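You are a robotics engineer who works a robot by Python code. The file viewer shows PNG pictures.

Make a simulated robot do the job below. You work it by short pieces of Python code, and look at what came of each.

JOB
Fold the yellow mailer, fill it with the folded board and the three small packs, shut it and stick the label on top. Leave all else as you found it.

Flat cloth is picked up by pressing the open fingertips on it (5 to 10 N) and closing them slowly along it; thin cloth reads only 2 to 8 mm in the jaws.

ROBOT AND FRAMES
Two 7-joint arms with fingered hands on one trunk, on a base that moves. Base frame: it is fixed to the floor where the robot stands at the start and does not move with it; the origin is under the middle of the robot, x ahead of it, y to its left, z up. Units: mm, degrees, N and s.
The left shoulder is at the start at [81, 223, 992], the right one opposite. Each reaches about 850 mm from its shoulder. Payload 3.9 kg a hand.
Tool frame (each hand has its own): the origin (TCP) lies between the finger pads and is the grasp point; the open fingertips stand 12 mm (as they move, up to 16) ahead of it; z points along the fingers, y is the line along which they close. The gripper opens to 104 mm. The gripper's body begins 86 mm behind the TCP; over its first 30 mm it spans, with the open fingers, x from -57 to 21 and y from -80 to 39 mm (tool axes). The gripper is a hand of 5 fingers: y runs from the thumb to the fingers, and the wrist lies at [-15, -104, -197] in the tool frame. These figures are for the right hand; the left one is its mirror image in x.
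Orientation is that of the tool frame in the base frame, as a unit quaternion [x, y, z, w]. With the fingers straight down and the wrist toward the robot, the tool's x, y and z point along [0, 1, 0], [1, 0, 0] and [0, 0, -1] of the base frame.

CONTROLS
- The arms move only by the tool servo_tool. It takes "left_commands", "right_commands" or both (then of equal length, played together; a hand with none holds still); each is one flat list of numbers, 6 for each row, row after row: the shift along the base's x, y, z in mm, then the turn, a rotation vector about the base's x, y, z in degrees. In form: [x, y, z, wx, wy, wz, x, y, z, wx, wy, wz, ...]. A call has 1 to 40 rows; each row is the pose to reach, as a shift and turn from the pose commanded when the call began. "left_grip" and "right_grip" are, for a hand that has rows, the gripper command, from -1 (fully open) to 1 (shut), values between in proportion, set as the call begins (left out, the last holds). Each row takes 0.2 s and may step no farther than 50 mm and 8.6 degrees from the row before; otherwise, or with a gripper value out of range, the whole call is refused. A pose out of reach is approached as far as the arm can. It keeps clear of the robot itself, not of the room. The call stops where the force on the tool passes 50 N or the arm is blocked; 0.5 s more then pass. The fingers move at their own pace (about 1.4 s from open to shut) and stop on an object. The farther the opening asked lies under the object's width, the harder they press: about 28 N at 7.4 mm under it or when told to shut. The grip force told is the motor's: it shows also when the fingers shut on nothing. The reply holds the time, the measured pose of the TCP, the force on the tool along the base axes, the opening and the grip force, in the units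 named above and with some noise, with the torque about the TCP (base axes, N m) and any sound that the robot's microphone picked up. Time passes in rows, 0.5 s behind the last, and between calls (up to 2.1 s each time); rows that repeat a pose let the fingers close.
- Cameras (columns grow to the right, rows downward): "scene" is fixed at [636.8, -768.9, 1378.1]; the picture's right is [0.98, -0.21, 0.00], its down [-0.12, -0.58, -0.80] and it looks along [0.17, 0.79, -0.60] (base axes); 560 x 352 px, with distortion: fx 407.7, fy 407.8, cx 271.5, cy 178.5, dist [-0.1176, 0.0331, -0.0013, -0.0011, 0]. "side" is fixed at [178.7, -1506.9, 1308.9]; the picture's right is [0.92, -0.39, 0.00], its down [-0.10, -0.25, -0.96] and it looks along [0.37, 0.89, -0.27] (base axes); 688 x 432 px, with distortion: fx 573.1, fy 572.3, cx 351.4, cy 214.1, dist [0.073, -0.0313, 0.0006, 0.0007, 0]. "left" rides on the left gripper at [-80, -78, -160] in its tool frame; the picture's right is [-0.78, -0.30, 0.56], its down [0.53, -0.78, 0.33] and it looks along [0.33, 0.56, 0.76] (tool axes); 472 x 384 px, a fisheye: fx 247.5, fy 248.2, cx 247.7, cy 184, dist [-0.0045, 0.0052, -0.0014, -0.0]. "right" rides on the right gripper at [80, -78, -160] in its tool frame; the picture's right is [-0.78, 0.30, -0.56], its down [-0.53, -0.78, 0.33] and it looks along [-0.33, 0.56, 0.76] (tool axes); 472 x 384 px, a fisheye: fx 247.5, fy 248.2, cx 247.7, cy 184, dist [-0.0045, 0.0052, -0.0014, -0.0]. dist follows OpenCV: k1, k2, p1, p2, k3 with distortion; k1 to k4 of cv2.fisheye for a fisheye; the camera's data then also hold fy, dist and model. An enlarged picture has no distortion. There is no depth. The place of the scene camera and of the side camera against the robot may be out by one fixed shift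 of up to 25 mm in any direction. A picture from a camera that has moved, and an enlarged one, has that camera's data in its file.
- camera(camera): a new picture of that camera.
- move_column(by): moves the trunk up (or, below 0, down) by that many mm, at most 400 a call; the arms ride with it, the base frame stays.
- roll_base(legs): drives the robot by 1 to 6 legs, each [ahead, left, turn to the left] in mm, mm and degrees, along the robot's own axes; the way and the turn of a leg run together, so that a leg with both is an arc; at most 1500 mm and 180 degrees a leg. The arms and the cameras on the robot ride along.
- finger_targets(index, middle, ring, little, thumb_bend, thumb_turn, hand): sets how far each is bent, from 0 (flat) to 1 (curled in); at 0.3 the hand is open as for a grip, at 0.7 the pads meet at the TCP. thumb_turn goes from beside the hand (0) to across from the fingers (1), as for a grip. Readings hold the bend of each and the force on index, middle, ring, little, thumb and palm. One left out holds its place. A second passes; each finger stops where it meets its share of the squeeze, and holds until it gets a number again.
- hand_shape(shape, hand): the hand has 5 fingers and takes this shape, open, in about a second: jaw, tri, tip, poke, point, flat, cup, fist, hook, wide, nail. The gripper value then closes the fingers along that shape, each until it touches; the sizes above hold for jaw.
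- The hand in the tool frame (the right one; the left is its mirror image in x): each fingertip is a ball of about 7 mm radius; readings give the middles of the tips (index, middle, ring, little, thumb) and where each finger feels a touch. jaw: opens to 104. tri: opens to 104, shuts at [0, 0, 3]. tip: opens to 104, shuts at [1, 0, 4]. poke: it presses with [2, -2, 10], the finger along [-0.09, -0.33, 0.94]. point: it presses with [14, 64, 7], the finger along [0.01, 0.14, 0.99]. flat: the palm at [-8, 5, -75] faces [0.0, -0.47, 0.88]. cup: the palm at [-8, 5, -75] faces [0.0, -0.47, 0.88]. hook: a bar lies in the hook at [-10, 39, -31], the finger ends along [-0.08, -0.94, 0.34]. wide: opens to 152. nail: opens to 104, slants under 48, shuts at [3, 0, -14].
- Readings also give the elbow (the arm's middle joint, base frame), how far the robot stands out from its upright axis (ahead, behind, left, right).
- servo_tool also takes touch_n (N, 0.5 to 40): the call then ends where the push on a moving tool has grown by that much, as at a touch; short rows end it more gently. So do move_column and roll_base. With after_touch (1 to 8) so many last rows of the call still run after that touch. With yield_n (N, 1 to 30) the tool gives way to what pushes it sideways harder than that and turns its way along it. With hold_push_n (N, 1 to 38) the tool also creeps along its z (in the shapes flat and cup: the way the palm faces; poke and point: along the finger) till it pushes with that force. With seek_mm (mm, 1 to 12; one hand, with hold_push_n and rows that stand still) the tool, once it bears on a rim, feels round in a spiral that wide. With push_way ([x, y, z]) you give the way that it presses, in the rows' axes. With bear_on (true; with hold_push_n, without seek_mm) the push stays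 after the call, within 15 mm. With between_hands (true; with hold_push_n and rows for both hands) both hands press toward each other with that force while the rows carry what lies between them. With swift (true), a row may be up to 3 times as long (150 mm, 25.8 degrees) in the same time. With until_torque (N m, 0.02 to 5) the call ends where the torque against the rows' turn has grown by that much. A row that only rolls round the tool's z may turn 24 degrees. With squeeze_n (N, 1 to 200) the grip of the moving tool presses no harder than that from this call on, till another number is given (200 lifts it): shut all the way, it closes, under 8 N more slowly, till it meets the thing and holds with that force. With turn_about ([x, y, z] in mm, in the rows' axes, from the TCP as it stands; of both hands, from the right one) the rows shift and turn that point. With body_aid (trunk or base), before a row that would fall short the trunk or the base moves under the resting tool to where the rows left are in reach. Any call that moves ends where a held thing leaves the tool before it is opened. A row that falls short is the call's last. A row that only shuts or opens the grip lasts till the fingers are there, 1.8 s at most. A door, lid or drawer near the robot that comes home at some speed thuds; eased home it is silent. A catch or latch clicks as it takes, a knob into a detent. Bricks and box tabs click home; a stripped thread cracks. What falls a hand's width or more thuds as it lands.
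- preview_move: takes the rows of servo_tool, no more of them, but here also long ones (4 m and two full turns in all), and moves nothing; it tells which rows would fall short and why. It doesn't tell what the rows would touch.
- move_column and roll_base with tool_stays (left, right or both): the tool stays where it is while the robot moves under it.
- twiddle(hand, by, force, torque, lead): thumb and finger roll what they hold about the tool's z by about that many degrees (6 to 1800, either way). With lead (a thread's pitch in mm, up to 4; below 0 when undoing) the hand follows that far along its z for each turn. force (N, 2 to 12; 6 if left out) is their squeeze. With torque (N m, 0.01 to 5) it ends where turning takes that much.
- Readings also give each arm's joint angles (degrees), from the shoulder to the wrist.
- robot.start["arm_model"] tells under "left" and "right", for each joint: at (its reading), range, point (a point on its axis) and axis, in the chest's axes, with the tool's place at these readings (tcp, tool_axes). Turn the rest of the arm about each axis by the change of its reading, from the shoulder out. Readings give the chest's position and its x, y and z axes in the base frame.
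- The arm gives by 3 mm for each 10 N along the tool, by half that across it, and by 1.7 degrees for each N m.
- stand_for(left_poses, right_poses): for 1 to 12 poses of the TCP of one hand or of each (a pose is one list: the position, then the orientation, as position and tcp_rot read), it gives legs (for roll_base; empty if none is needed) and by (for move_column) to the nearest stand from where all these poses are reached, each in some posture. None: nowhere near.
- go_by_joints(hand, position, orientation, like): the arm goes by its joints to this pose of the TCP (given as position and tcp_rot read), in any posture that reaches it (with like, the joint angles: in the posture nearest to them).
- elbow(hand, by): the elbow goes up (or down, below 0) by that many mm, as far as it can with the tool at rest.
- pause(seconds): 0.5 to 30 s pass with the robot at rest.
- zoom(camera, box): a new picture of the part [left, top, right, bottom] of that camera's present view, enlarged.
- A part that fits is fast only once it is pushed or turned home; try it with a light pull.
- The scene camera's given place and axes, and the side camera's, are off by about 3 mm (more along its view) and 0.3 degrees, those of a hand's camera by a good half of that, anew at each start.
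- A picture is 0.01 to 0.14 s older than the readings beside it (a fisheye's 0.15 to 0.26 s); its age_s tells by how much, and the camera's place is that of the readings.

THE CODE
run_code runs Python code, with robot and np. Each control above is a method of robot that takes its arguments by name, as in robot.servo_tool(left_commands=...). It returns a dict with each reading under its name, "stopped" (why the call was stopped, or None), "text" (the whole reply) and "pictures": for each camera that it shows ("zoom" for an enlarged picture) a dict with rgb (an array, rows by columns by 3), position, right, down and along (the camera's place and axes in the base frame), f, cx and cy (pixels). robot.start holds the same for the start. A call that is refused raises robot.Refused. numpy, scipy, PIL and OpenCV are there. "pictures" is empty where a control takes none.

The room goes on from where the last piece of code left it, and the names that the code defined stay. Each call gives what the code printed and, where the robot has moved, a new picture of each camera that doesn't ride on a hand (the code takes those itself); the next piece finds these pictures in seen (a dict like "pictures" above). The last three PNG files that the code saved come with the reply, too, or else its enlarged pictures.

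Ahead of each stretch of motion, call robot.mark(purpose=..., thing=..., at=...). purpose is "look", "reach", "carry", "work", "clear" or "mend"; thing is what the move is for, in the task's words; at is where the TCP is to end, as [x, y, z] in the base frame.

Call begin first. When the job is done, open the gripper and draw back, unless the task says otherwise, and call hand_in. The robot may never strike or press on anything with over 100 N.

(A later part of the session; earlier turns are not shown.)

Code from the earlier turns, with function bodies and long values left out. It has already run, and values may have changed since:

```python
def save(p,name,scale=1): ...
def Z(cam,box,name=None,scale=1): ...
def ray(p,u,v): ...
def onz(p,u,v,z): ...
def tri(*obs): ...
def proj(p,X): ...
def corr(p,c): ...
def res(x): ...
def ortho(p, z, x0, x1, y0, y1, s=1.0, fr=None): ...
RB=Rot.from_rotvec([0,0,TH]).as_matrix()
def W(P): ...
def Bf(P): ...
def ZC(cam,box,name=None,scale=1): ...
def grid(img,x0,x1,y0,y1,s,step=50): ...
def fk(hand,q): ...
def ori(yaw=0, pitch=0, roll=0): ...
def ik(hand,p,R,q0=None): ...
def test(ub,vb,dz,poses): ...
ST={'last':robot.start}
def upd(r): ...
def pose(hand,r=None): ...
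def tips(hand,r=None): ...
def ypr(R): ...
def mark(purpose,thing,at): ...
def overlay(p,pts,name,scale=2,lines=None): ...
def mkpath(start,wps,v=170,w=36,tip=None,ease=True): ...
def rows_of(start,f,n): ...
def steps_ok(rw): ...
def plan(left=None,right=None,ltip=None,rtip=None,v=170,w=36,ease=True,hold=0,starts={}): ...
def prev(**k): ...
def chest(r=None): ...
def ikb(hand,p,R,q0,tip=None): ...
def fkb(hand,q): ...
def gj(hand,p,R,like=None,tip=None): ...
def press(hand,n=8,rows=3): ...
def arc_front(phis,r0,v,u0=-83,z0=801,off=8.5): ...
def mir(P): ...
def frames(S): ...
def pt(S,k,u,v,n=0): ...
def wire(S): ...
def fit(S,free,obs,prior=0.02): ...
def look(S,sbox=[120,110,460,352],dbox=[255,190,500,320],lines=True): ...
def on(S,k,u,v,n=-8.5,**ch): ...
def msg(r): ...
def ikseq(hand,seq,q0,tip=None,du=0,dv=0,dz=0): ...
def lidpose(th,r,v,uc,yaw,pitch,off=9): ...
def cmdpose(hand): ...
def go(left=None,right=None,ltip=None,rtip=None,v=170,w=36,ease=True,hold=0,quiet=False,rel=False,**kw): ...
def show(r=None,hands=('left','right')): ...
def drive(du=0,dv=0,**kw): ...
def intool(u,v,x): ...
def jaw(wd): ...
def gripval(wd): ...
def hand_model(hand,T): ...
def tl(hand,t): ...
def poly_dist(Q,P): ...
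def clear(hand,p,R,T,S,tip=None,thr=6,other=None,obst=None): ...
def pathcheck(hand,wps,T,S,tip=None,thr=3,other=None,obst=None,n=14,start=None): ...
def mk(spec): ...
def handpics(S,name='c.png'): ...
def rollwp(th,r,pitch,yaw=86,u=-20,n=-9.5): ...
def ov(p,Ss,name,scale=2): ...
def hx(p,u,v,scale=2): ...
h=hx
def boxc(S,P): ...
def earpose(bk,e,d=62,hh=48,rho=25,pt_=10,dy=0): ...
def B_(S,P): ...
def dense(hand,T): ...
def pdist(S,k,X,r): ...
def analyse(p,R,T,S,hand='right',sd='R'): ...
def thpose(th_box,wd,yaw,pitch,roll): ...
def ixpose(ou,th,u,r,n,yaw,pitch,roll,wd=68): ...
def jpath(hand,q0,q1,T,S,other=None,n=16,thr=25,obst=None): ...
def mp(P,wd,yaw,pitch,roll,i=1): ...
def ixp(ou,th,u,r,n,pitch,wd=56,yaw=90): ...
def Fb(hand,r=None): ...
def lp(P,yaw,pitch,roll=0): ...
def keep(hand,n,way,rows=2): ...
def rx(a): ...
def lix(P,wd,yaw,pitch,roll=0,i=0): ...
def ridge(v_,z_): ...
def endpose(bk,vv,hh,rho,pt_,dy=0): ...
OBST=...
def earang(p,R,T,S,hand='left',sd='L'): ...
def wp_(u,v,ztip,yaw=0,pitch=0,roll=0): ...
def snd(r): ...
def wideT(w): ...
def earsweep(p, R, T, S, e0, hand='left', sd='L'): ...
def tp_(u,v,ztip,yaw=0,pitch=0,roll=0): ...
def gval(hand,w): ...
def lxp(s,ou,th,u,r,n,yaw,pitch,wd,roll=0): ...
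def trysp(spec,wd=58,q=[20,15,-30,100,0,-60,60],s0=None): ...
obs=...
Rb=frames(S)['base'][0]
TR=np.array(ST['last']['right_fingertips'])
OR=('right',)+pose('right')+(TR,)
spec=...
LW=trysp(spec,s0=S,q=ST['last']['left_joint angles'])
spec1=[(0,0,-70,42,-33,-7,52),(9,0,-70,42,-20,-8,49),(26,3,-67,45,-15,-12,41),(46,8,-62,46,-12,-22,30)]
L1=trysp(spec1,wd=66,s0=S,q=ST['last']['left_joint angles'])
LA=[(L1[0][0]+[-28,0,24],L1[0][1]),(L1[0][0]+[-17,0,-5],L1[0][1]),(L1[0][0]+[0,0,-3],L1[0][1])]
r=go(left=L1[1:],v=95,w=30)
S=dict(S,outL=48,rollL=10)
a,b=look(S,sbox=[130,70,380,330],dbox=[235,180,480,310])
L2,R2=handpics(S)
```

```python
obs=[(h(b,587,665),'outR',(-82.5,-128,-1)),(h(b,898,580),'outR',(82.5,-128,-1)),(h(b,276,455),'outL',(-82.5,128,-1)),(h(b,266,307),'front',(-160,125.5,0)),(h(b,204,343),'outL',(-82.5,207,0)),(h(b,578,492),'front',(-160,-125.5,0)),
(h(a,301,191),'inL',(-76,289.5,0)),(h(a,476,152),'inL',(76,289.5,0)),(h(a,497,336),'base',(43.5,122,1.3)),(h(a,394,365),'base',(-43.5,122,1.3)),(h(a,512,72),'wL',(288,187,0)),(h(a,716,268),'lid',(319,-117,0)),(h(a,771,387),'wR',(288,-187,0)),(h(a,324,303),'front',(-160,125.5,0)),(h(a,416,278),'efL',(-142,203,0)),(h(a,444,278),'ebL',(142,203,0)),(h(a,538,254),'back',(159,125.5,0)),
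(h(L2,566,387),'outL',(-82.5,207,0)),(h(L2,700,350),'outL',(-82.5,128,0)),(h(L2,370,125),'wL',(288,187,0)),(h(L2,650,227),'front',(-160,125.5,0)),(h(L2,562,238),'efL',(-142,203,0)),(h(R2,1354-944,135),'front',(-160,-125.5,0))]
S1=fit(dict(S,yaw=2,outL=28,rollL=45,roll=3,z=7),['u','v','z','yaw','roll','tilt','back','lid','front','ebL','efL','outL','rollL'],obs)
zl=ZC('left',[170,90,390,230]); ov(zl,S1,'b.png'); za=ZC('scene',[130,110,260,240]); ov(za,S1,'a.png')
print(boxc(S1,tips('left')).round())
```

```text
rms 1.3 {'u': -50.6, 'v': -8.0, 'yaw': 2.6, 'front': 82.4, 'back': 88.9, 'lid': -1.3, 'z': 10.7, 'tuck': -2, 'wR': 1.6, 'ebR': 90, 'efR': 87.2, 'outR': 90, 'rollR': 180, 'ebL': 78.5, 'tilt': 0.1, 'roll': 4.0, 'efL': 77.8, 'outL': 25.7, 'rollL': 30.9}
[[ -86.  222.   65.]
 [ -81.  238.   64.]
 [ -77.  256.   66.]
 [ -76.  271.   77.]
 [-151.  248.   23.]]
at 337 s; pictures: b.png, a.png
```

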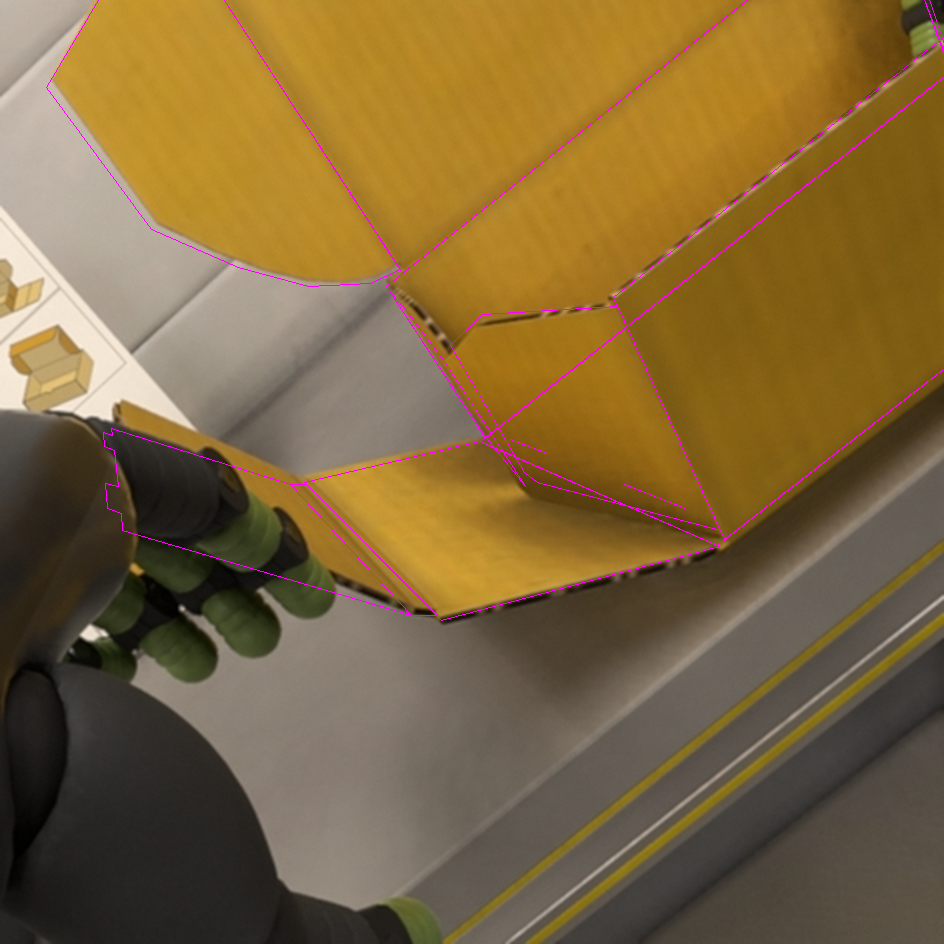

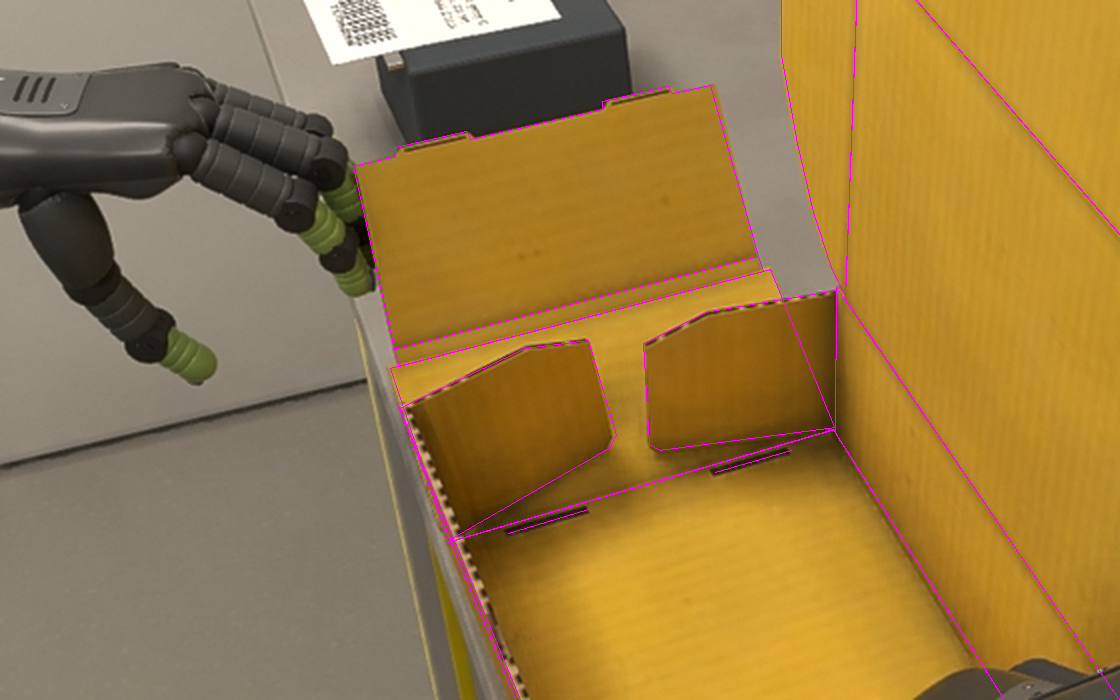

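```python
r=upd(robot.finger_targets(index=0.56,ring=0.23,little=0.17,hand='left')); msg(r); print(r['left_bend'],r['left_finger forces'],Fb('left'),Fb('right'),boxc(S1,tips('left')).round())
TL=np.array(r['left_fingertips']); TLr=TL*[-1,1,1]
zl=ZC('left',[170,90,390,230]); ov(zl,S1,'b.png'); za=ZC('scene',[130,110,260,240]); ov(za,S1,'a.png')
Sl=dict(S1,z=0,roll=0,tilt=0)
def rxp(s,ou,th,u,r_,n,yaw,pitch,i=2,T=None):
    T=TL if T is None else T; R=ori(yaw+s['yaw'],pitch); return pt(dict(s,outL=ou,rollL=th),'inL',u,214+r_,n)-R@T[i],R
q=r['left_joint angles']; L2_=[]
for ou,th,u_,r_,n_,yw,pc in ((46,31,-48,58,-11,-32,28),(64,35,-34,55,-10,-54,25),(79,40,-14,53,-10,-76,23),(88,46,10,52,-10,-90,22)):
    p,R=rxp(Sl,ou,th,u_,r_,n_,yw,pc); L2_.append((p,R)); q,e,mg,el=ikb('left',p,R,q)
    print((ou,th),p.round(),boxc(Sl,p+TL@R.T).round().tolist(),q.round(),mg.round(),clear('left',p,R,TLr,dict(Sl,outL=ou,rollL=th,efL=90,ebL=90),thr=5,obst=OBST))
prev(left=L2_,v=90,w=30)
```

```text
['left_mean force: [-2.29, 1.06, -1.47]', 'left_touch: [-, [7.8, 60.6, -21.5], -, -, -]', 'right_mean force: [3.03, -1.86, 24.23]', 'right_touch: [[9.1, 28.8, 13.5], [-10.9, 16.4, 8.8], [-27.6, 11.1, 8.3], -, [4.2, 11.2, -4.1]]']
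[0.56, 0.45, 0.23, 0.27, 0.45, 0.99] [0.0, 2.7, 0.0, 0.0, 0.0, 0.0] [-1.9  1.7 -1.5] [ 2.3 -2.7 24.2] [[ -96.  227.   59.]
 [ -80.  240.   65.]
 [ -54.  250.   85.]
 [ -64.  272.   93.]
 [-150.  249.   24.]]
(46, 31) [-174.  205.  882.] [[-95.0, 200.0, 90.0], [-76.0, 208.0, 97.0], [-48.0, 210.0, 117.0], [-53.0, 233.0, 127.0], [-142.0, 237.0, 59.0]] [ 34.  74. -72. 129. -18. -28.  83.] 15.0 inL/middle2 -4
(64, 35) [-152.  186.  902.] [[-82.0, 174.0, 109.0], [-61.0, 174.0, 115.0], [-34.0, 165.0, 134.0], [-29.0, 187.0, 144.0], [-113.0, 228.0, 81.0]] [ 43.  71. -68. 118.  79. -15. -15.] 26.0 inL/ring2 1
(79, 40) [-115.  168.  906.] [[-55.0, 153.0, 112.0], [-36.0, 144.0, 118.0], [-14.0, 125.0, 136.0], [-1.0, 144.0, 147.0], [-64.0, 214.0, 86.0]] [ 42.  55. -53.  98. 113. -47. -60.] 46.0 inL/ring2 1
(88, 46) [-76. 153. 902.] [[-23.0, 137.0, 107.0], [-7.0, 124.0, 112.0], [10.0, 99.0, 130.0], [27.0, 114.0, 141.0], [-17.0, 199.0, 82.0]] [ 46.  39. -44.  77. 109. -71. -72.] 44.0 inL/ring2 1
14 rows: every row is in reach
left fingertips at the last pose, as now bent (base frame): [[640.0, -87.0, 908.0], [659.0, -96.0, 913.0], [682.0, -116.0, 931.0], [694.0, -97.0, 943.0], [631.0, -25.0, 884.0]]
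at 338 s; pictures: scene, side, b.png, a.png
```

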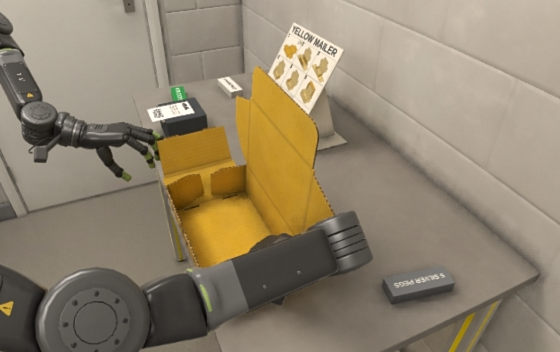

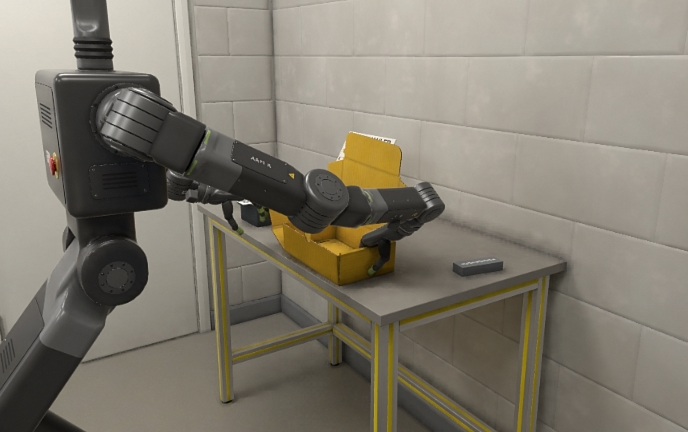

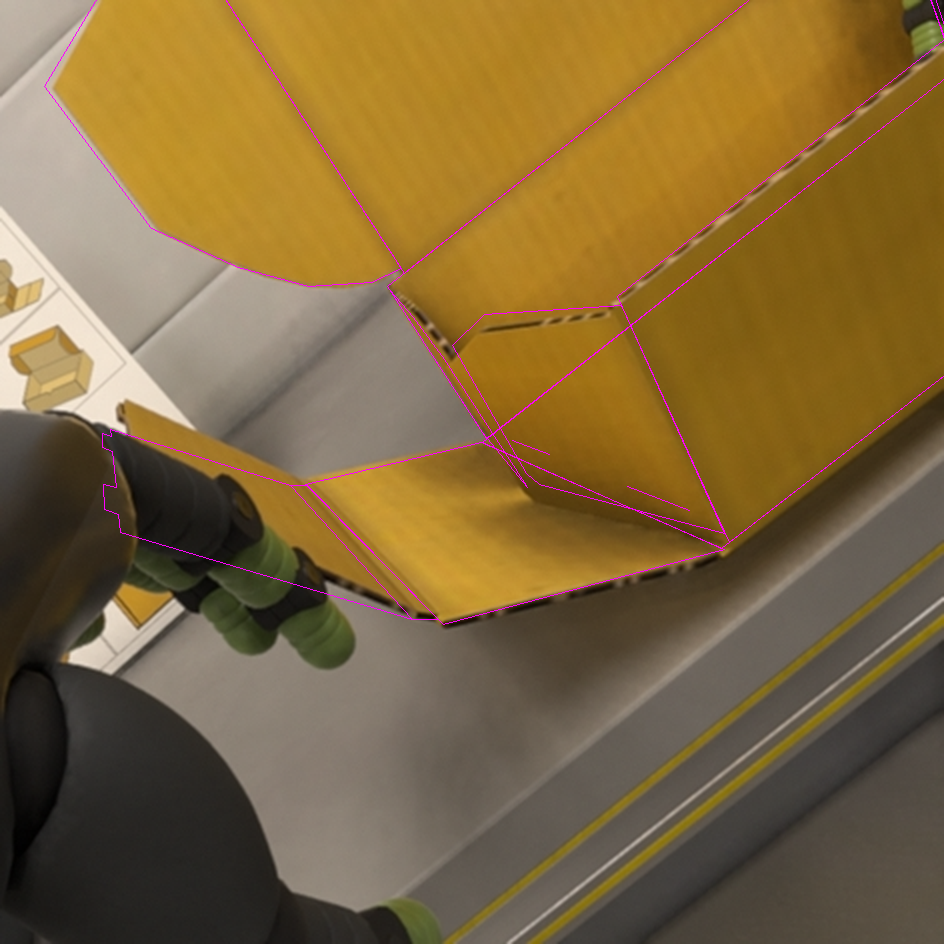

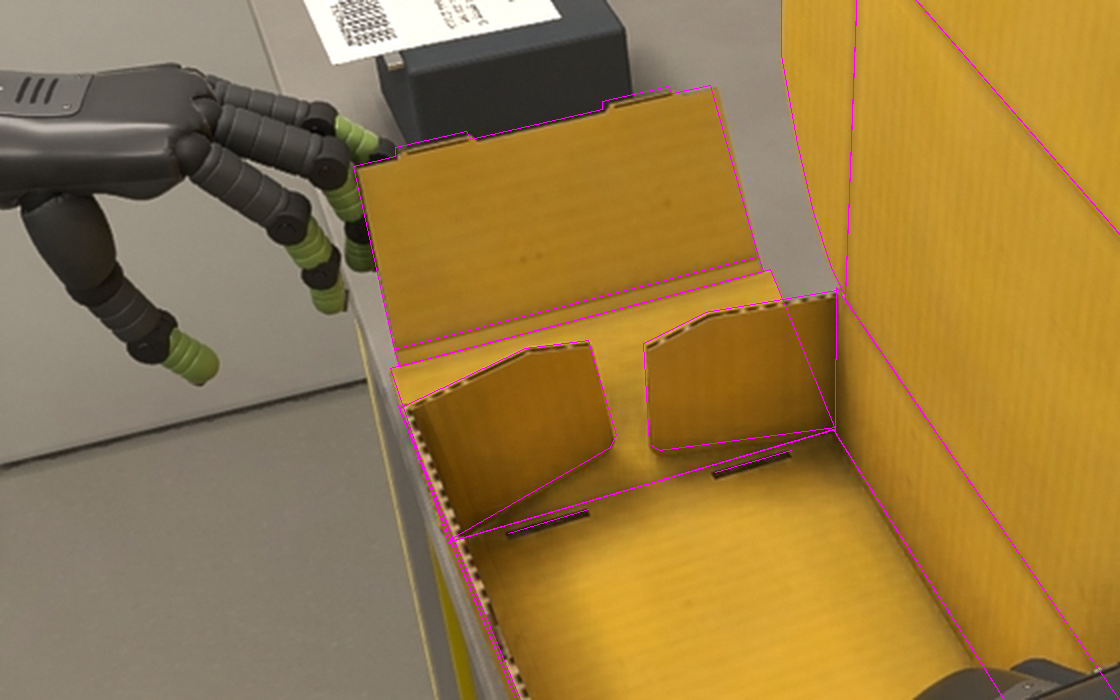

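```python
mark('work','left side wall of the yellow mailer: fold it up',L2_[-1][0])
r=go(left=L2_,v=85,w=28); msg(r); print(r['left_finger forces'],Fb('left'),Fb('right'))
S=dict(Sl,outL=88,rollL=46,efL=88,ebL=88)
a,b=look(S,sbox=[130,70,380,330],dbox=[235,180,480,310])
L2,R2=handpics(S)
```

```text
t 341.9 stopped: None 
  left [-76.4 152.4 902.8] ypr [-87.4  21.7  -0. ] F [-0.4  2.6  0.8] w 52.9 ff [0.0, 0.0, 0.0, 0.1, 1.3, 0.0] q [90, 44, -119, 78, -11, 47, 78]
     tips [[-81, 128, 908], [-64, 111, 915], [-46, 91, 932], [-27, 102, 952], [-79, 191, 884]]
['left_touch: [-, -, -, -, [-1.2, -36.1, 7.1]]', 'right_touch: [[10.9, 28.6, 12.4], [-9.5, 15.7, 8.7], [-27.9, 11.1, 8.9], -, [4.0, 11.0, -4.3]]']
[0.0, 0.0, 0.0, 0.1, 1.3, 0.0] [-0.1  2.7  0.8] [-0.6  1.  25.7]
at 342 s; pictures: scene, side, a.png, b.png, c.png
```

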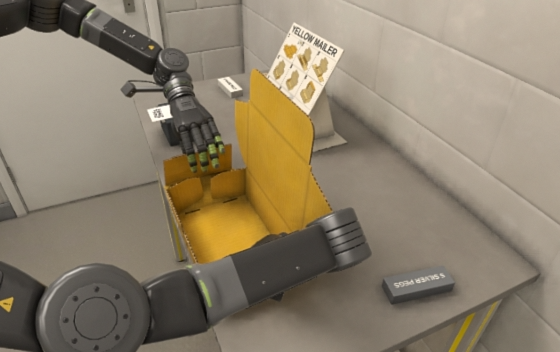

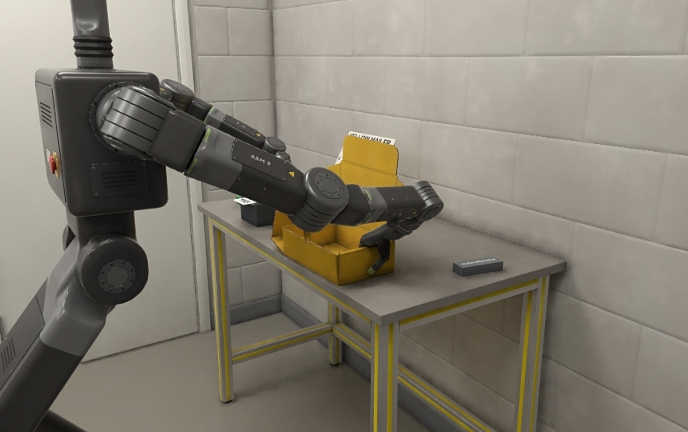

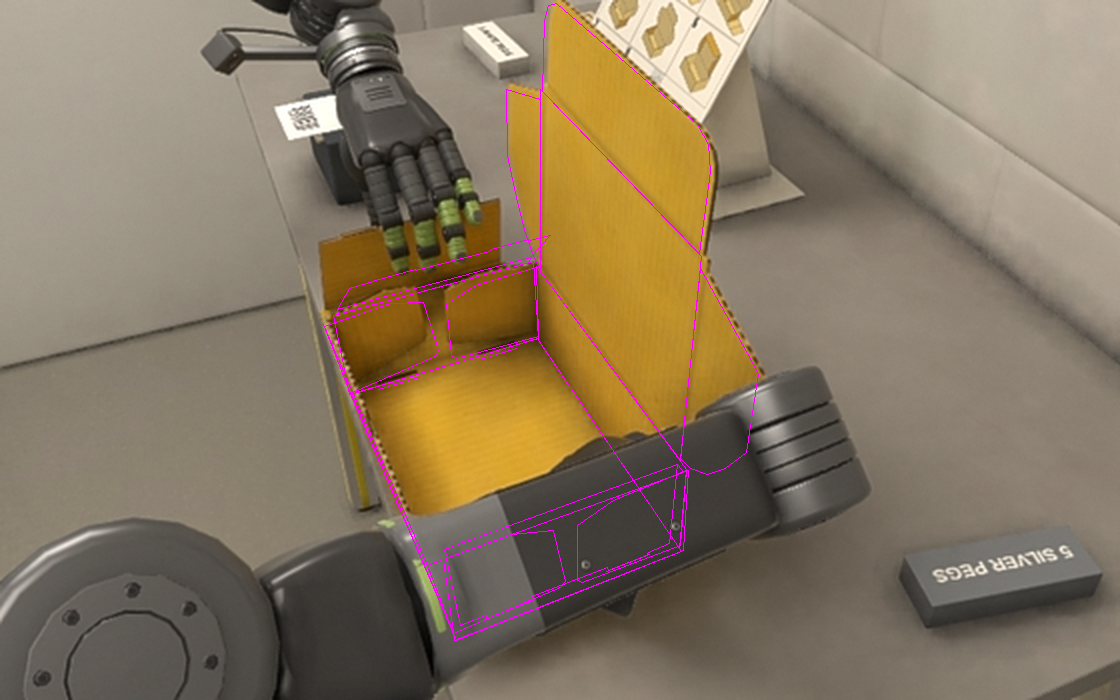

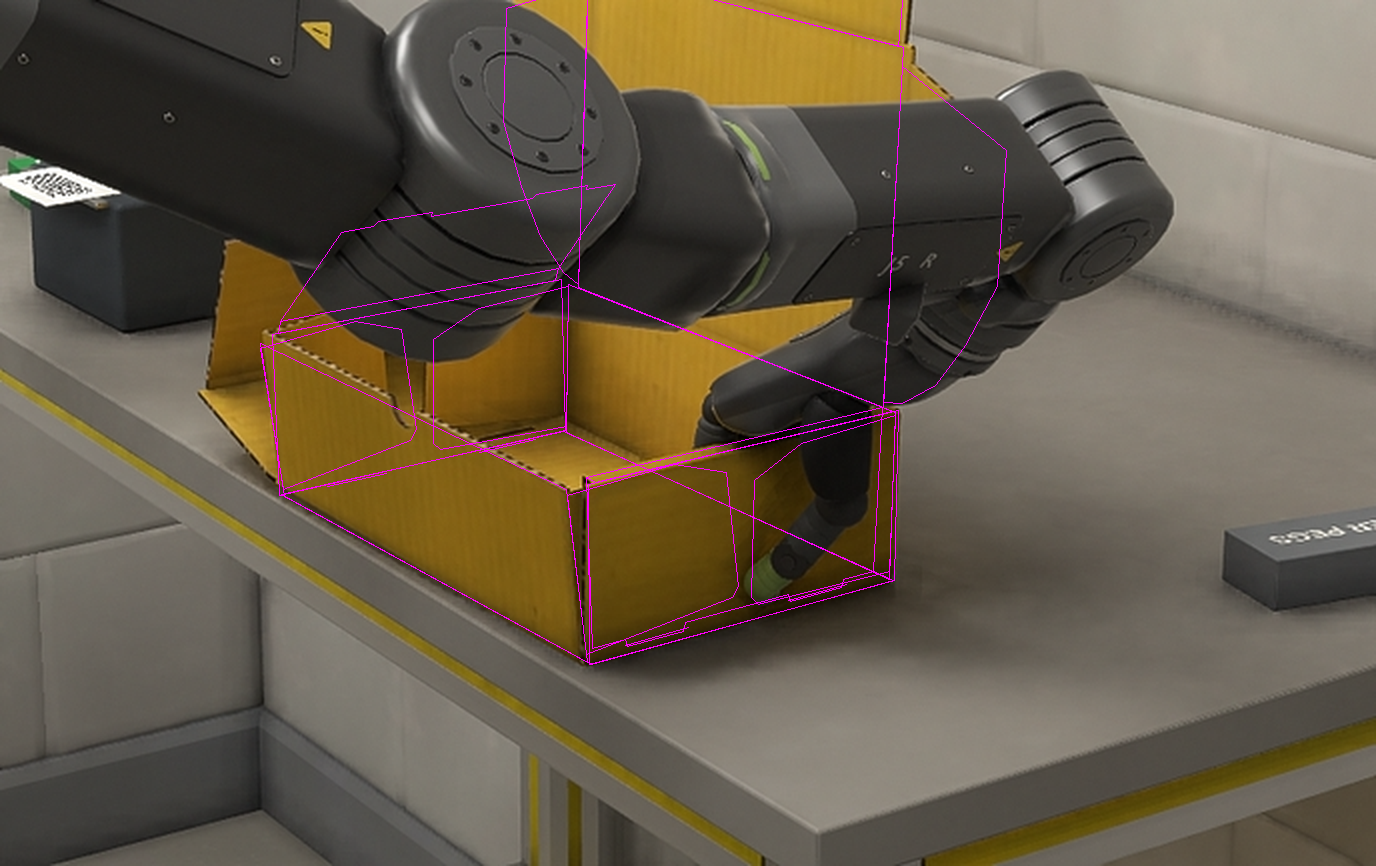

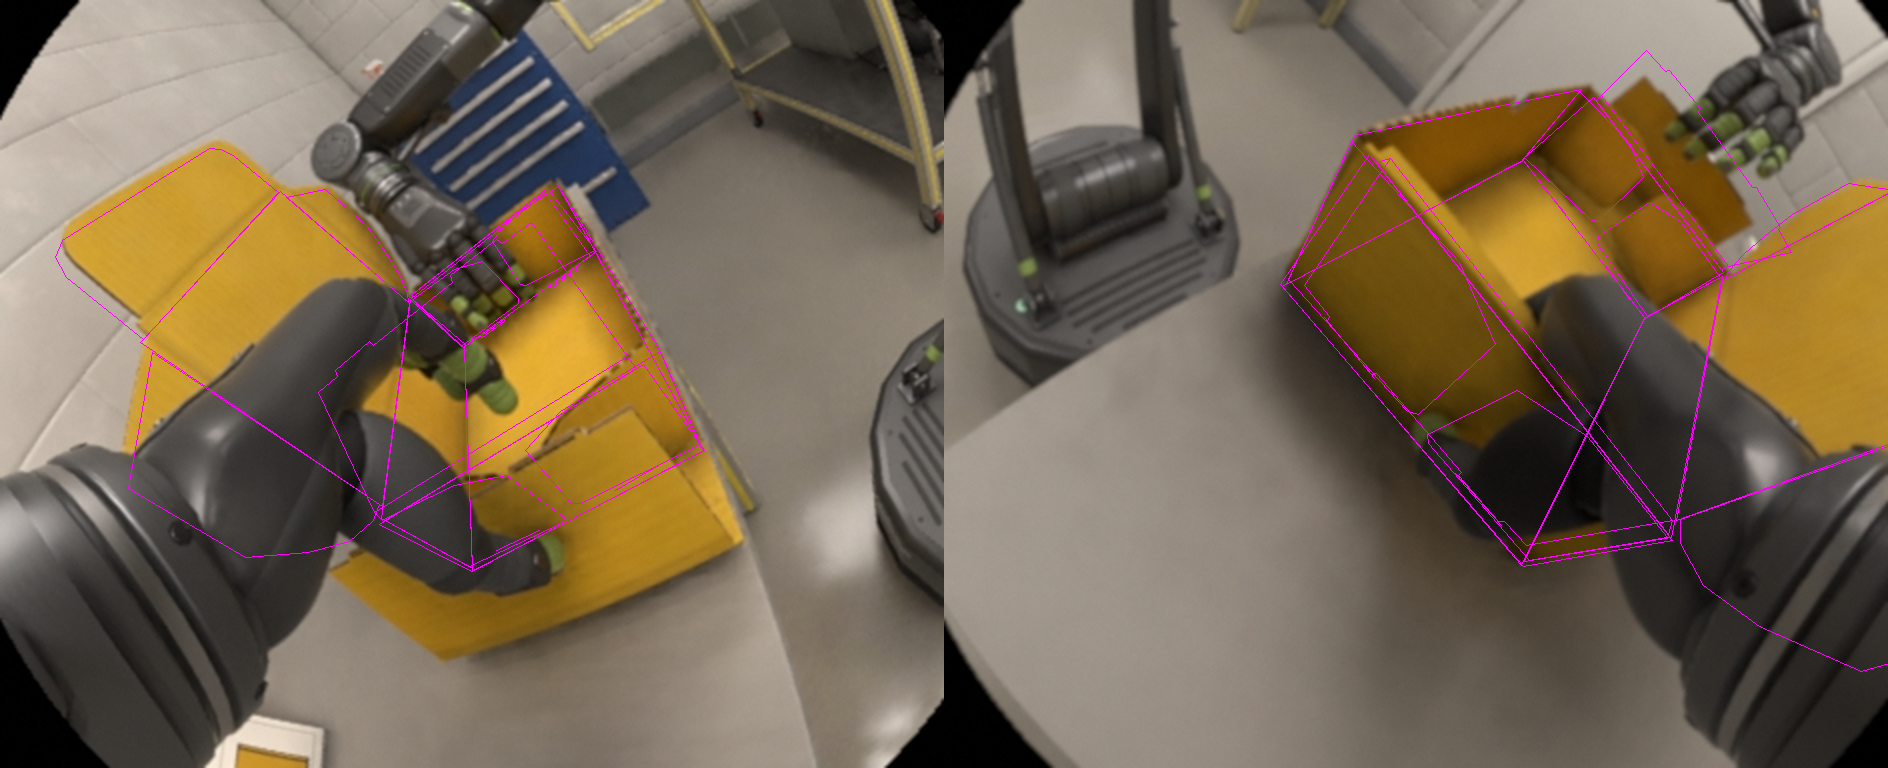

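```python
obs=[(h(b,585,663),'outR',(-82.5,-128,-1)),(h(b,898,580),'outR',(82.5,-128,-1)),(h(b,279,484),'outL',(-82.5,128,-1)),(h(b,263,331),'front',(-160,125.5,0)),(h(b,200,393),'outL',(-82.5,207,0)),(h(b,225,241),'inL',(-76,289.5,0)),(h(b,569,492),'front',(-160,-125.5,0)),
(h(a,319,242),'inL',(-76,289.5,0)),(h(a,499,200),'inL',(76,289.5,0)),(h(a,396,376),'base',(-43.5,122,1.3)),(h(a,508,86),'wL',(288,187,0)),(h(a,708,257),'lid',(319,-117,0)),(h(a,763,375),'wR',(288,-187,0)),(h(a,326,317),'front',(-160,125.5,0)),(h(a,416,290),'efL',(-142,203,0)),(h(a,445,290),'ebL',(142,203,0)),(h(a,538,262),'back',(159,125.5,0)),
(h(L2,741,540),'outL',(-82.5,207,0)),(h(L2,444,660),'outL',(82.5,207,0)),(h(L2,632,408),'inL',(-76,289.5,0)),(h(L2,332,572),'inL',(76,289.5,0)),(h(R2,1356-944,133),'front',(-160,-125.5,0))]
S1=fit(dict(S,outL=28,rollL=75,roll=1,z=2,efL=78,ebL=78),['u','v','z','yaw','roll','tilt','back','lid','front','ebL','efL','outL','rollL'],obs)
za=ZC('scene',[155,150,255,212]); ov(za,S1,'a.png'); zs=ZC('side',[325,240,375,290]); overlay(zs,None,'b.png',2,None); zr=ZC('right',[270,20,420,170]); ov(zr,S1,'c.png')
print(boxc(S1,tips('left')).round()); print(ST['last']['text'][-700:])
```

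```text
rms 1.07 {'u': -52.6, 'v': -9.1, 'yaw': 2.4, 'front': 84.5, 'back': 86.9, 'lid': 0.5, 'z': 3.8, 'tuck': -2, 'wR': 1.6, 'ebR': 90, 'efR': 87.2, 'outR': 90, 'rollR': 180, 'ebL': 80.5, 'tilt': -0.0, 'roll': 0.9, 'efL': 75.8, 'outL': 19.1, 'rollL': 87.5}
[[-23. 140. 101.]
 [ -6. 122. 108.]
 [ 11. 101. 125.]
 [ 31. 112. 145.]
 [-18. 202.  76.]]
0]
right_finger forces: [34.2, 11.2, 5.6, 0.0, 20.3, 0.0]
right_fingertips: [[6.1, 27.0, 5.6], [-13.3, 19.5, 4.6], [-31.2, 13.2, 4.9], [-45.4, 46.5, -14.0], [6.2, 6.1, -4.6]]
right_touch: [[10.9, 28.6, 12.4], [-9.5, 15.7, 8.7], [-27.9, 11.1, 8.9], -, [4.0, 11.0, -4.3]]
right_joint angles: [60.3, 14.5, -45.5, 34.0, 84.2, -93.1, -104.5]
right_elbow: [530.5, -525.1, 1058.6]
left joints allow a turn about the tool's z of: [360.0, -240.0]
trunk travel left (down, up): [-322.0, 69.0]
robot x, y, heading: [183.3, -293.0, 10.5]
stands out: [641.0, 354.0, 518.0, 362.0]
chest position: [158.8, -296.2, 1208.3]
chest axes: [[0.9829, 0.1831, -0.0172], [-0.1832, 0.9831, -0.0017], [0.0166, 0.0048, 0.9999]]
at 342 s; pictures: a.png, b.png, c.png
```

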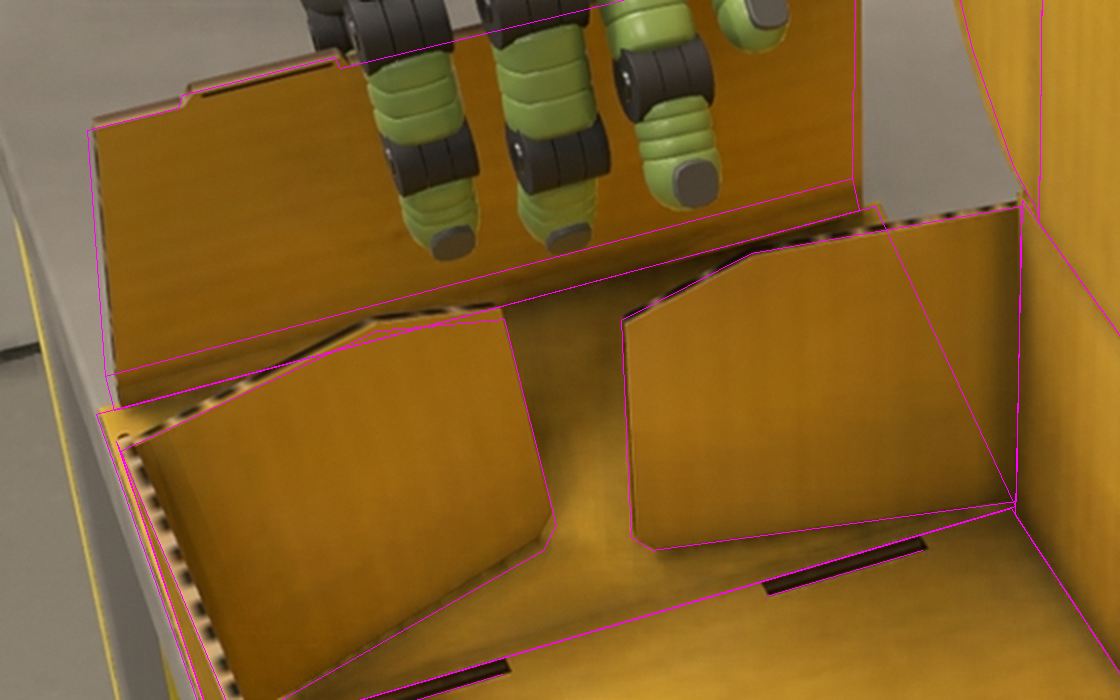

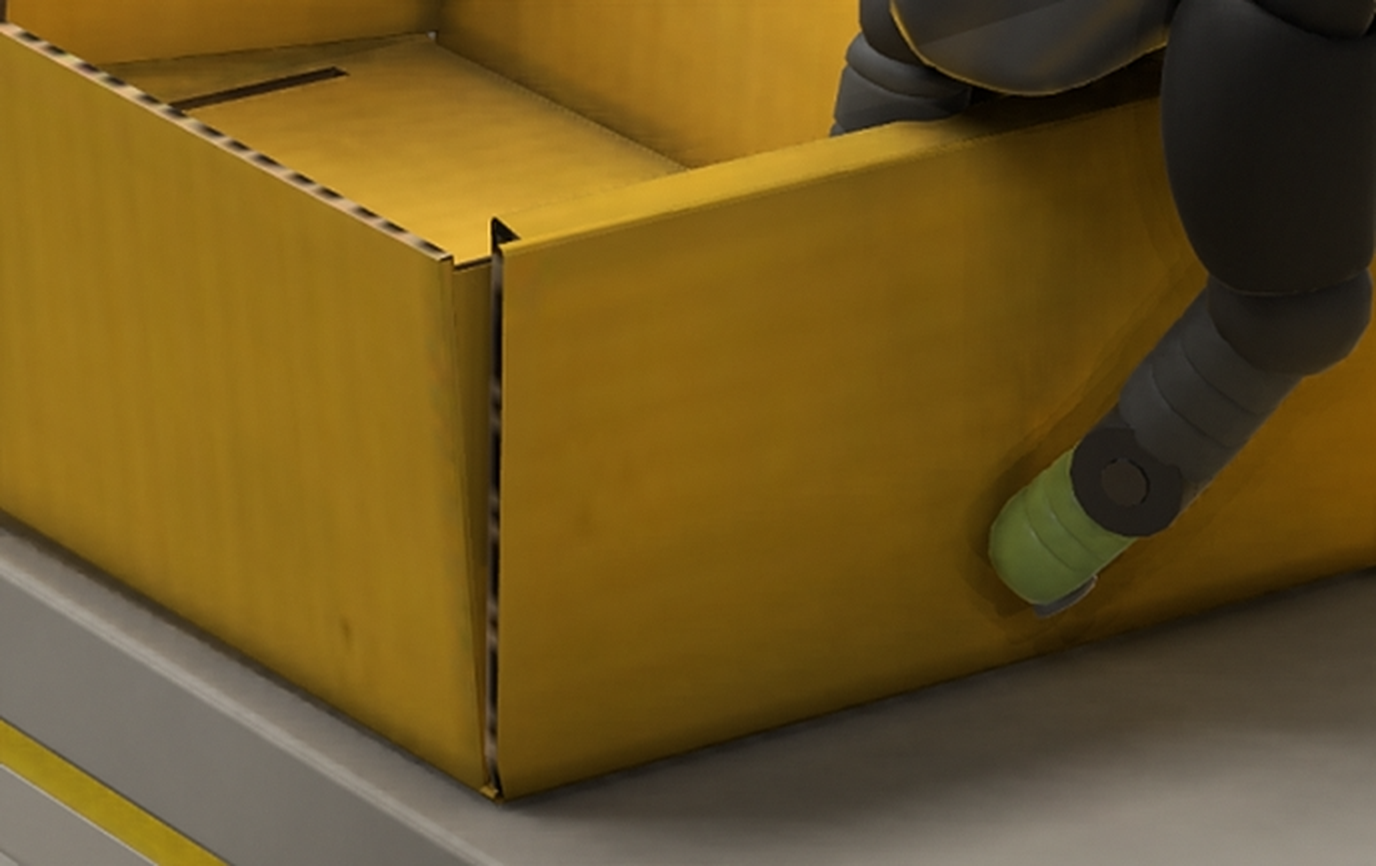

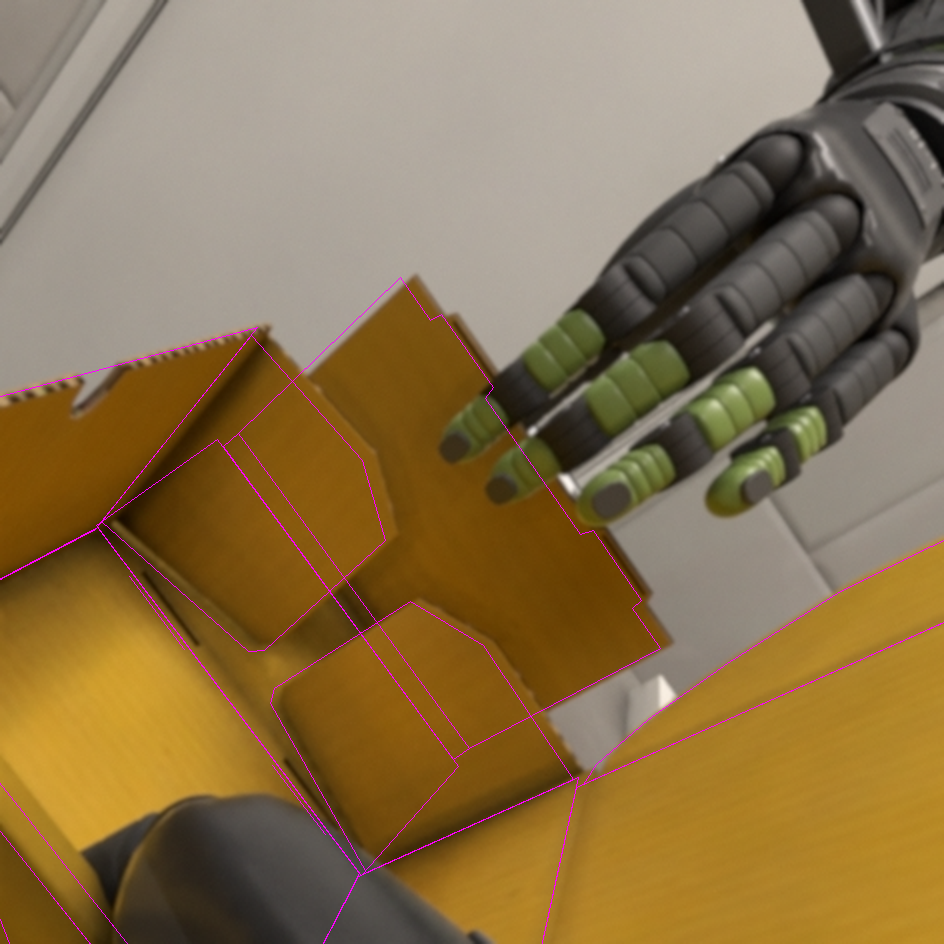

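```python
from scipy.optimize import minimize
S=dict(S1); Sl=dict(S,z=0,roll=0,tilt=0)
def Eh(a,r0=0.):
    a=a-r0; y=33+0.3*r0/0.7; s=abs(a)
    return 2.1*np.radians(1)*(0.5*s*s if s<y else 0.5*y*y+y*(s-y)+0.15*(s-y)**2)
def flap2d(ph,th):
    d=lambda a:np.array([np.cos(np.radians(a)),np.sin(np.radians(a))]); A=np.array([128,0.]); B=A+79*d(ph); C_=B+7*d(ph+th/2); D=C_+77*d(ph+th); return A,B,C_,D
def segd(P,A,B):
    t=np.clip(((P-A)@(B-A))/((B-A)@(B-A)),0,1); return np.linalg.norm(P-A-t[:,None]*(B-A),axis=1)
def sim2d(wps,T,s,st,r0=8,phmax=None,n=24,start=None,ph0=0,quiet=False):
    f,_=mkpath(start or pose('left'),wps,170,36,None,False); X0,rr,N=dense('left',T); x=np.array(st,float)
    for i in range(1,n*6+1):
        p,R=f(i/(n*6)); P=boxc(s,X0@R.T+p)[:,1:]
        def pen(x):
            A,B,C_,D=flap2d(*x); return np.minimum(np.minimum(segd(P,A,B),segd(P,B,C_)),segd(P,C_,D))-rr-1.3
        lim=phmax(p,R) if phmax else 90.5
        E=lambda x:Eh(x[0],ph0)+2*Eh(x[1]/2,r0)+3*np.sum(np.minimum(pen(x),0)**2)+3*max(x[0]-lim,0)**2
        x=minimize(E,x,method='L-BFGS-B',bounds=[(x[0]-4,x[0]+4),(x[1]-8,x[1]+8)]).x
        if i%6==0 and not quiet:
            d=pen(x); t=boxc(s,p+tl('left',T)@R.T)[[1,4],1:]
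            print(i//6,'phi %.0f th %.0f'%tuple(x),'mid/thumb',t.round().tolist(),sorted(set(str(k) for k in N[d<0.05])),'%.1f'%d.min())
    return x
def thp(s,u,v,z,pitch,wd,yaw=-90):
    R=ori(yaw+s['yaw'],pitch); return B_(s,(u,v,z))-R@tl('left',jaw(wd))[4],R
wd=66; T66=jaw(wd)
EA=[thp(Sl,-12,232,76,20,wd),thp(Sl,-12,235,48,12,wd)]
EB=[thp(Sl,-12,212,50,11,wd),thp(Sl,-12,196,62,12,wd),thp(Sl,-12,176,86,20,wd),thp(Sl,-12,150,100,28,wd),thp(Sl,-12,122,104,34,wd)]
lim=lambda p,R:19 if boxc(Sl,p+R@tl('left',T66)[1])[1]>143 or boxc(Sl,p+R@tl('left',T66)[1])[2]>75 and boxc(Sl,p)[1]>165 else 90.5
x=sim2d(EA+EB,T66,Sl,(19,87),phmax=lim)
pathcheck('left',EA,T66,dict(Sl,outL=19,rollL=20),thr=3); prev(left=EA+EB)
```

```text
1 phi 19 th 75 mid/thumb [[136.0, 112.0], [212.0, 84.0]] ['thumb2', 'thumbT'] -0.1
2 phi 19 th 64 mid/thumb [[147.0, 109.0], [223.0, 82.0]] ['thumb2', 'thumbT'] -0.1
3 phi 19 th 56 mid/thumb [[154.0, 105.0], [230.0, 78.0]] ['thumb2', 'thumbT'] -0.1
4 phi 19 th 53 mid/thumb [[155.0, 100.0], [232.0, 75.0]] ['thumb2'] -0.1
5 phi 19 th 52 mid/thumb [[156.0, 90.0], [233.0, 67.0]] ['thumb2'] -0.1
6 phi 19 th 51 mid/thumb [[156.0, 78.0], [234.0, 58.0]] ['thumb2'] -0.1
7 phi 19 th 52 mid/thumb [[156.0, 67.0], [235.0, 50.0]] ['thumb1'] -0.1
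8 phi 19 th 53 mid/thumb [[155.0, 63.0], [235.0, 48.0]] ['thumb1'] -0.1
9 phi 19 th 60 mid/thumb [[148.0, 63.0], [227.0, 49.0]] ['thumb1'] -0.1
10 phi 26 th 60 mid/thumb [[136.0, 64.0], [216.0, 50.0]] ['thumb1'] -0.1
11 phi 33 th 57 mid/thumb [[127.0, 66.0], [207.0, 52.0]] ['thumb1', 'thumb2', 'thumbT'] -0.1
12 phi 41 th 49 mid/thumb [[120.0, 73.0], [200.0, 58.0]] ['thumb1', 'thumb2', 'thumbT'] -0.1
13 phi 47 th 42 mid/thumb [[114.0, 80.0], [194.0, 64.0]] ['thumb1', 'thumb2', 'thumbT'] -0.1
14 phi 52 th 35 mid/thumb [[110.0, 89.0], [189.0, 70.0]] ['thumb1', 'thumb2', 'thumbT'] -0.1
15 phi 56 th 28 mid/thumb [[106.0, 98.0], [184.0, 76.0]] ['thumb1', 'thumb2', 'thumbT'] -0.1
16 phi 59 th 27 mid/thumb [[103.0, 107.0], [180.0, 82.0]] ['thumb2', 'thumbT'] -0.1
17 phi 63 th 29 mid/thumb [[98.0, 114.0], [175.0, 87.0]] ['thumb2', 'thumbT'] -0.1
18 phi 66 th 30 mid/thumb [[93.0, 121.0], [169.0, 91.0]] ['thumb2', 'thumbT'] -0.1
19 phi 69 th 32 mid/thumb [[88.0, 127.0], [163.0, 95.0]] ['thumb2', 'thumbT'] -0.1
20 phi 73 th 33 mid/thumb [[83.0, 132.0], [156.0, 98.0]] ['thumb2', 'thumbT'] -0.1
21 phi 77 th 35 mid/thumb [[77.0, 137.0], [149.0, 100.0]] ['thumb2', 'thumbT'] -0.1
22 phi 81 th 36 mid/thumb [[70.0, 141.0], [141.0, 102.0]] ['thumb2', 'thumbT'] -0.1
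23 phi 86 th 37 mid/thumb [[62.0, 145.0], [132.0, 103.0]] ['thumb2', 'thumbT'] -0.1
24 phi 90 th 39 mid/thumb [[54.0, 148.0], [122.0, 104.0]] ['thumb2', 'thumbT'] -0.1
left path: ['11/14: inL/thumb2 1', '12/14: inL/thumb2 -3', '13/14: inL/thumb2 -7', '14/14: inL/thumb2 -8']
9 rows: every row is in reach
left fingertips at the last pose, as now bent (base frame): [[661.0, -154.0, 940.0], [681.0, -165.0, 950.0], [701.0, -179.0, 971.0], [716.0, -160.0, 988.0], [653.0, -98.0, 903.0]]
at 342 s; pictures: scene, side
```

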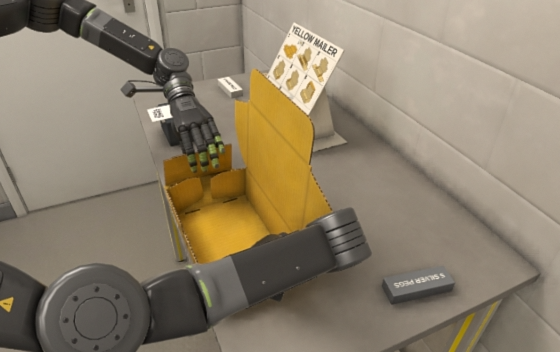

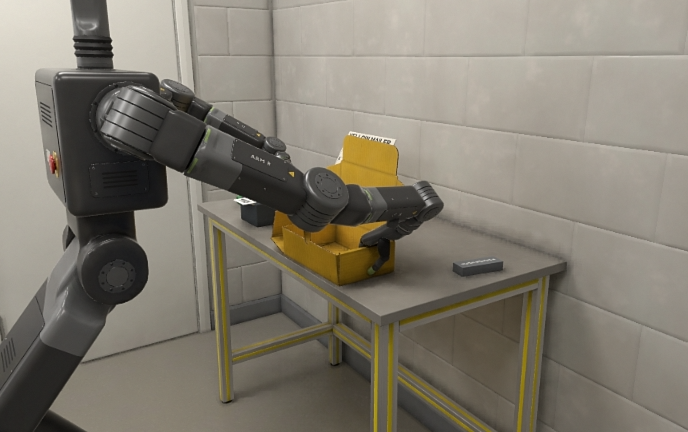

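```python
import inspect
a,b=look(S,sbox=[130,70,380,330],dbox=[235,180,480,310])
L2,R2=handpics(S)
show()
for nm in ('EA','EB'):
    print(nm)
    for p,R in globals()[nm]:
        print(p.round(1),ypr(R),boxc(Sl,p+tl('left',jaw(66))@R.T).round().tolist())
```

```text
t 341.9 stopped: None 
  left [-76.4 152.4 902.8] ypr [-87.4  21.7  -0. ] F [-0.4  2.6  0.8] w 52.9 ff [0.0, 0.0, 0.0, 0.1, 1.3, 0.0] q [90, 44, -119, 78, -11, 47, 78]
     tips [[-81, 128, 908], [-64, 111, 915], [-46, 91, 932], [-27, 102, 952], [-79, 191, 884]]
  right [ -34.3 -142.8  815.3] ypr [113.2   3.3   0.2] F [-0.7  1.  25.7] w 8.4 ff [34.2, 11.2, 5.6, 0.0, 20.3, 0.0] q [60, 14, -46, 34, 84, -93, -104]
     tips [[-51, -120, 811], [-30, -119, 812], [-11, -118, 811], [-11, -83, 832], [-42, -140, 820]]
EA
[-72.7 184.5 893.2] [-87.6  20.    0. ] [[-18.0, 156.0, 103.0], [-1.0, 155.0, 102.0], [16.0, 156.0, 106.0], [31.0, 162.0, 121.0], [-12.0, 232.0, 76.0]]
[-72.8 185.6 859.8] [-87.6  12.    0. ] [[-18.0, 156.0, 64.0], [-1.0, 155.0, 63.0], [16.0, 155.0, 67.0], [31.0, 160.0, 83.0], [-12.0, 235.0, 48.0]]
EB
[-71.8 162.5 861.1] [-87.6  11.    0. ] [[-18.0, 132.0, 64.0], [-1.0, 132.0, 64.0], [16.0, 132.0, 68.0], [31.0, 136.0, 84.0], [-12.0, 212.0, 50.0]]
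[-71.1 146.6 873.8] [-87.6  12.    0. ] [[-18.0, 117.0, 78.0], [-1.0, 116.0, 77.0], [16.0, 116.0, 81.0], [31.0, 121.0, 97.0], [-12.0, 196.0, 62.0]]
[-70.4 128.6 903.2] [-87.6  20.    0. ] [[-18.0, 100.0, 113.0], [-1.0, 99.0, 112.0], [16.0, 100.0, 116.0], [31.0, 106.0, 131.0], [-12.0, 176.0, 86.0]]
[-69.4 105.2 922.3] [-87.6  28.    0. ] [[-18.0, 78.0, 137.0], [-1.0, 78.0, 137.0], [16.0, 79.0, 141.0], [31.0, 87.0, 155.0], [-12.0, 150.0, 100.0]]
[-68.3  79.7 929.9] [-87.6  34.    0. ] [[-18.0, 54.0, 148.0], [-1.0, 54.0, 148.0], [16.0, 55.0, 152.0], [31.0, 66.0, 165.0], [-12.0, 122.0, 104.0]]
at 342 s; pictures: a.png, b.png, c.png
```

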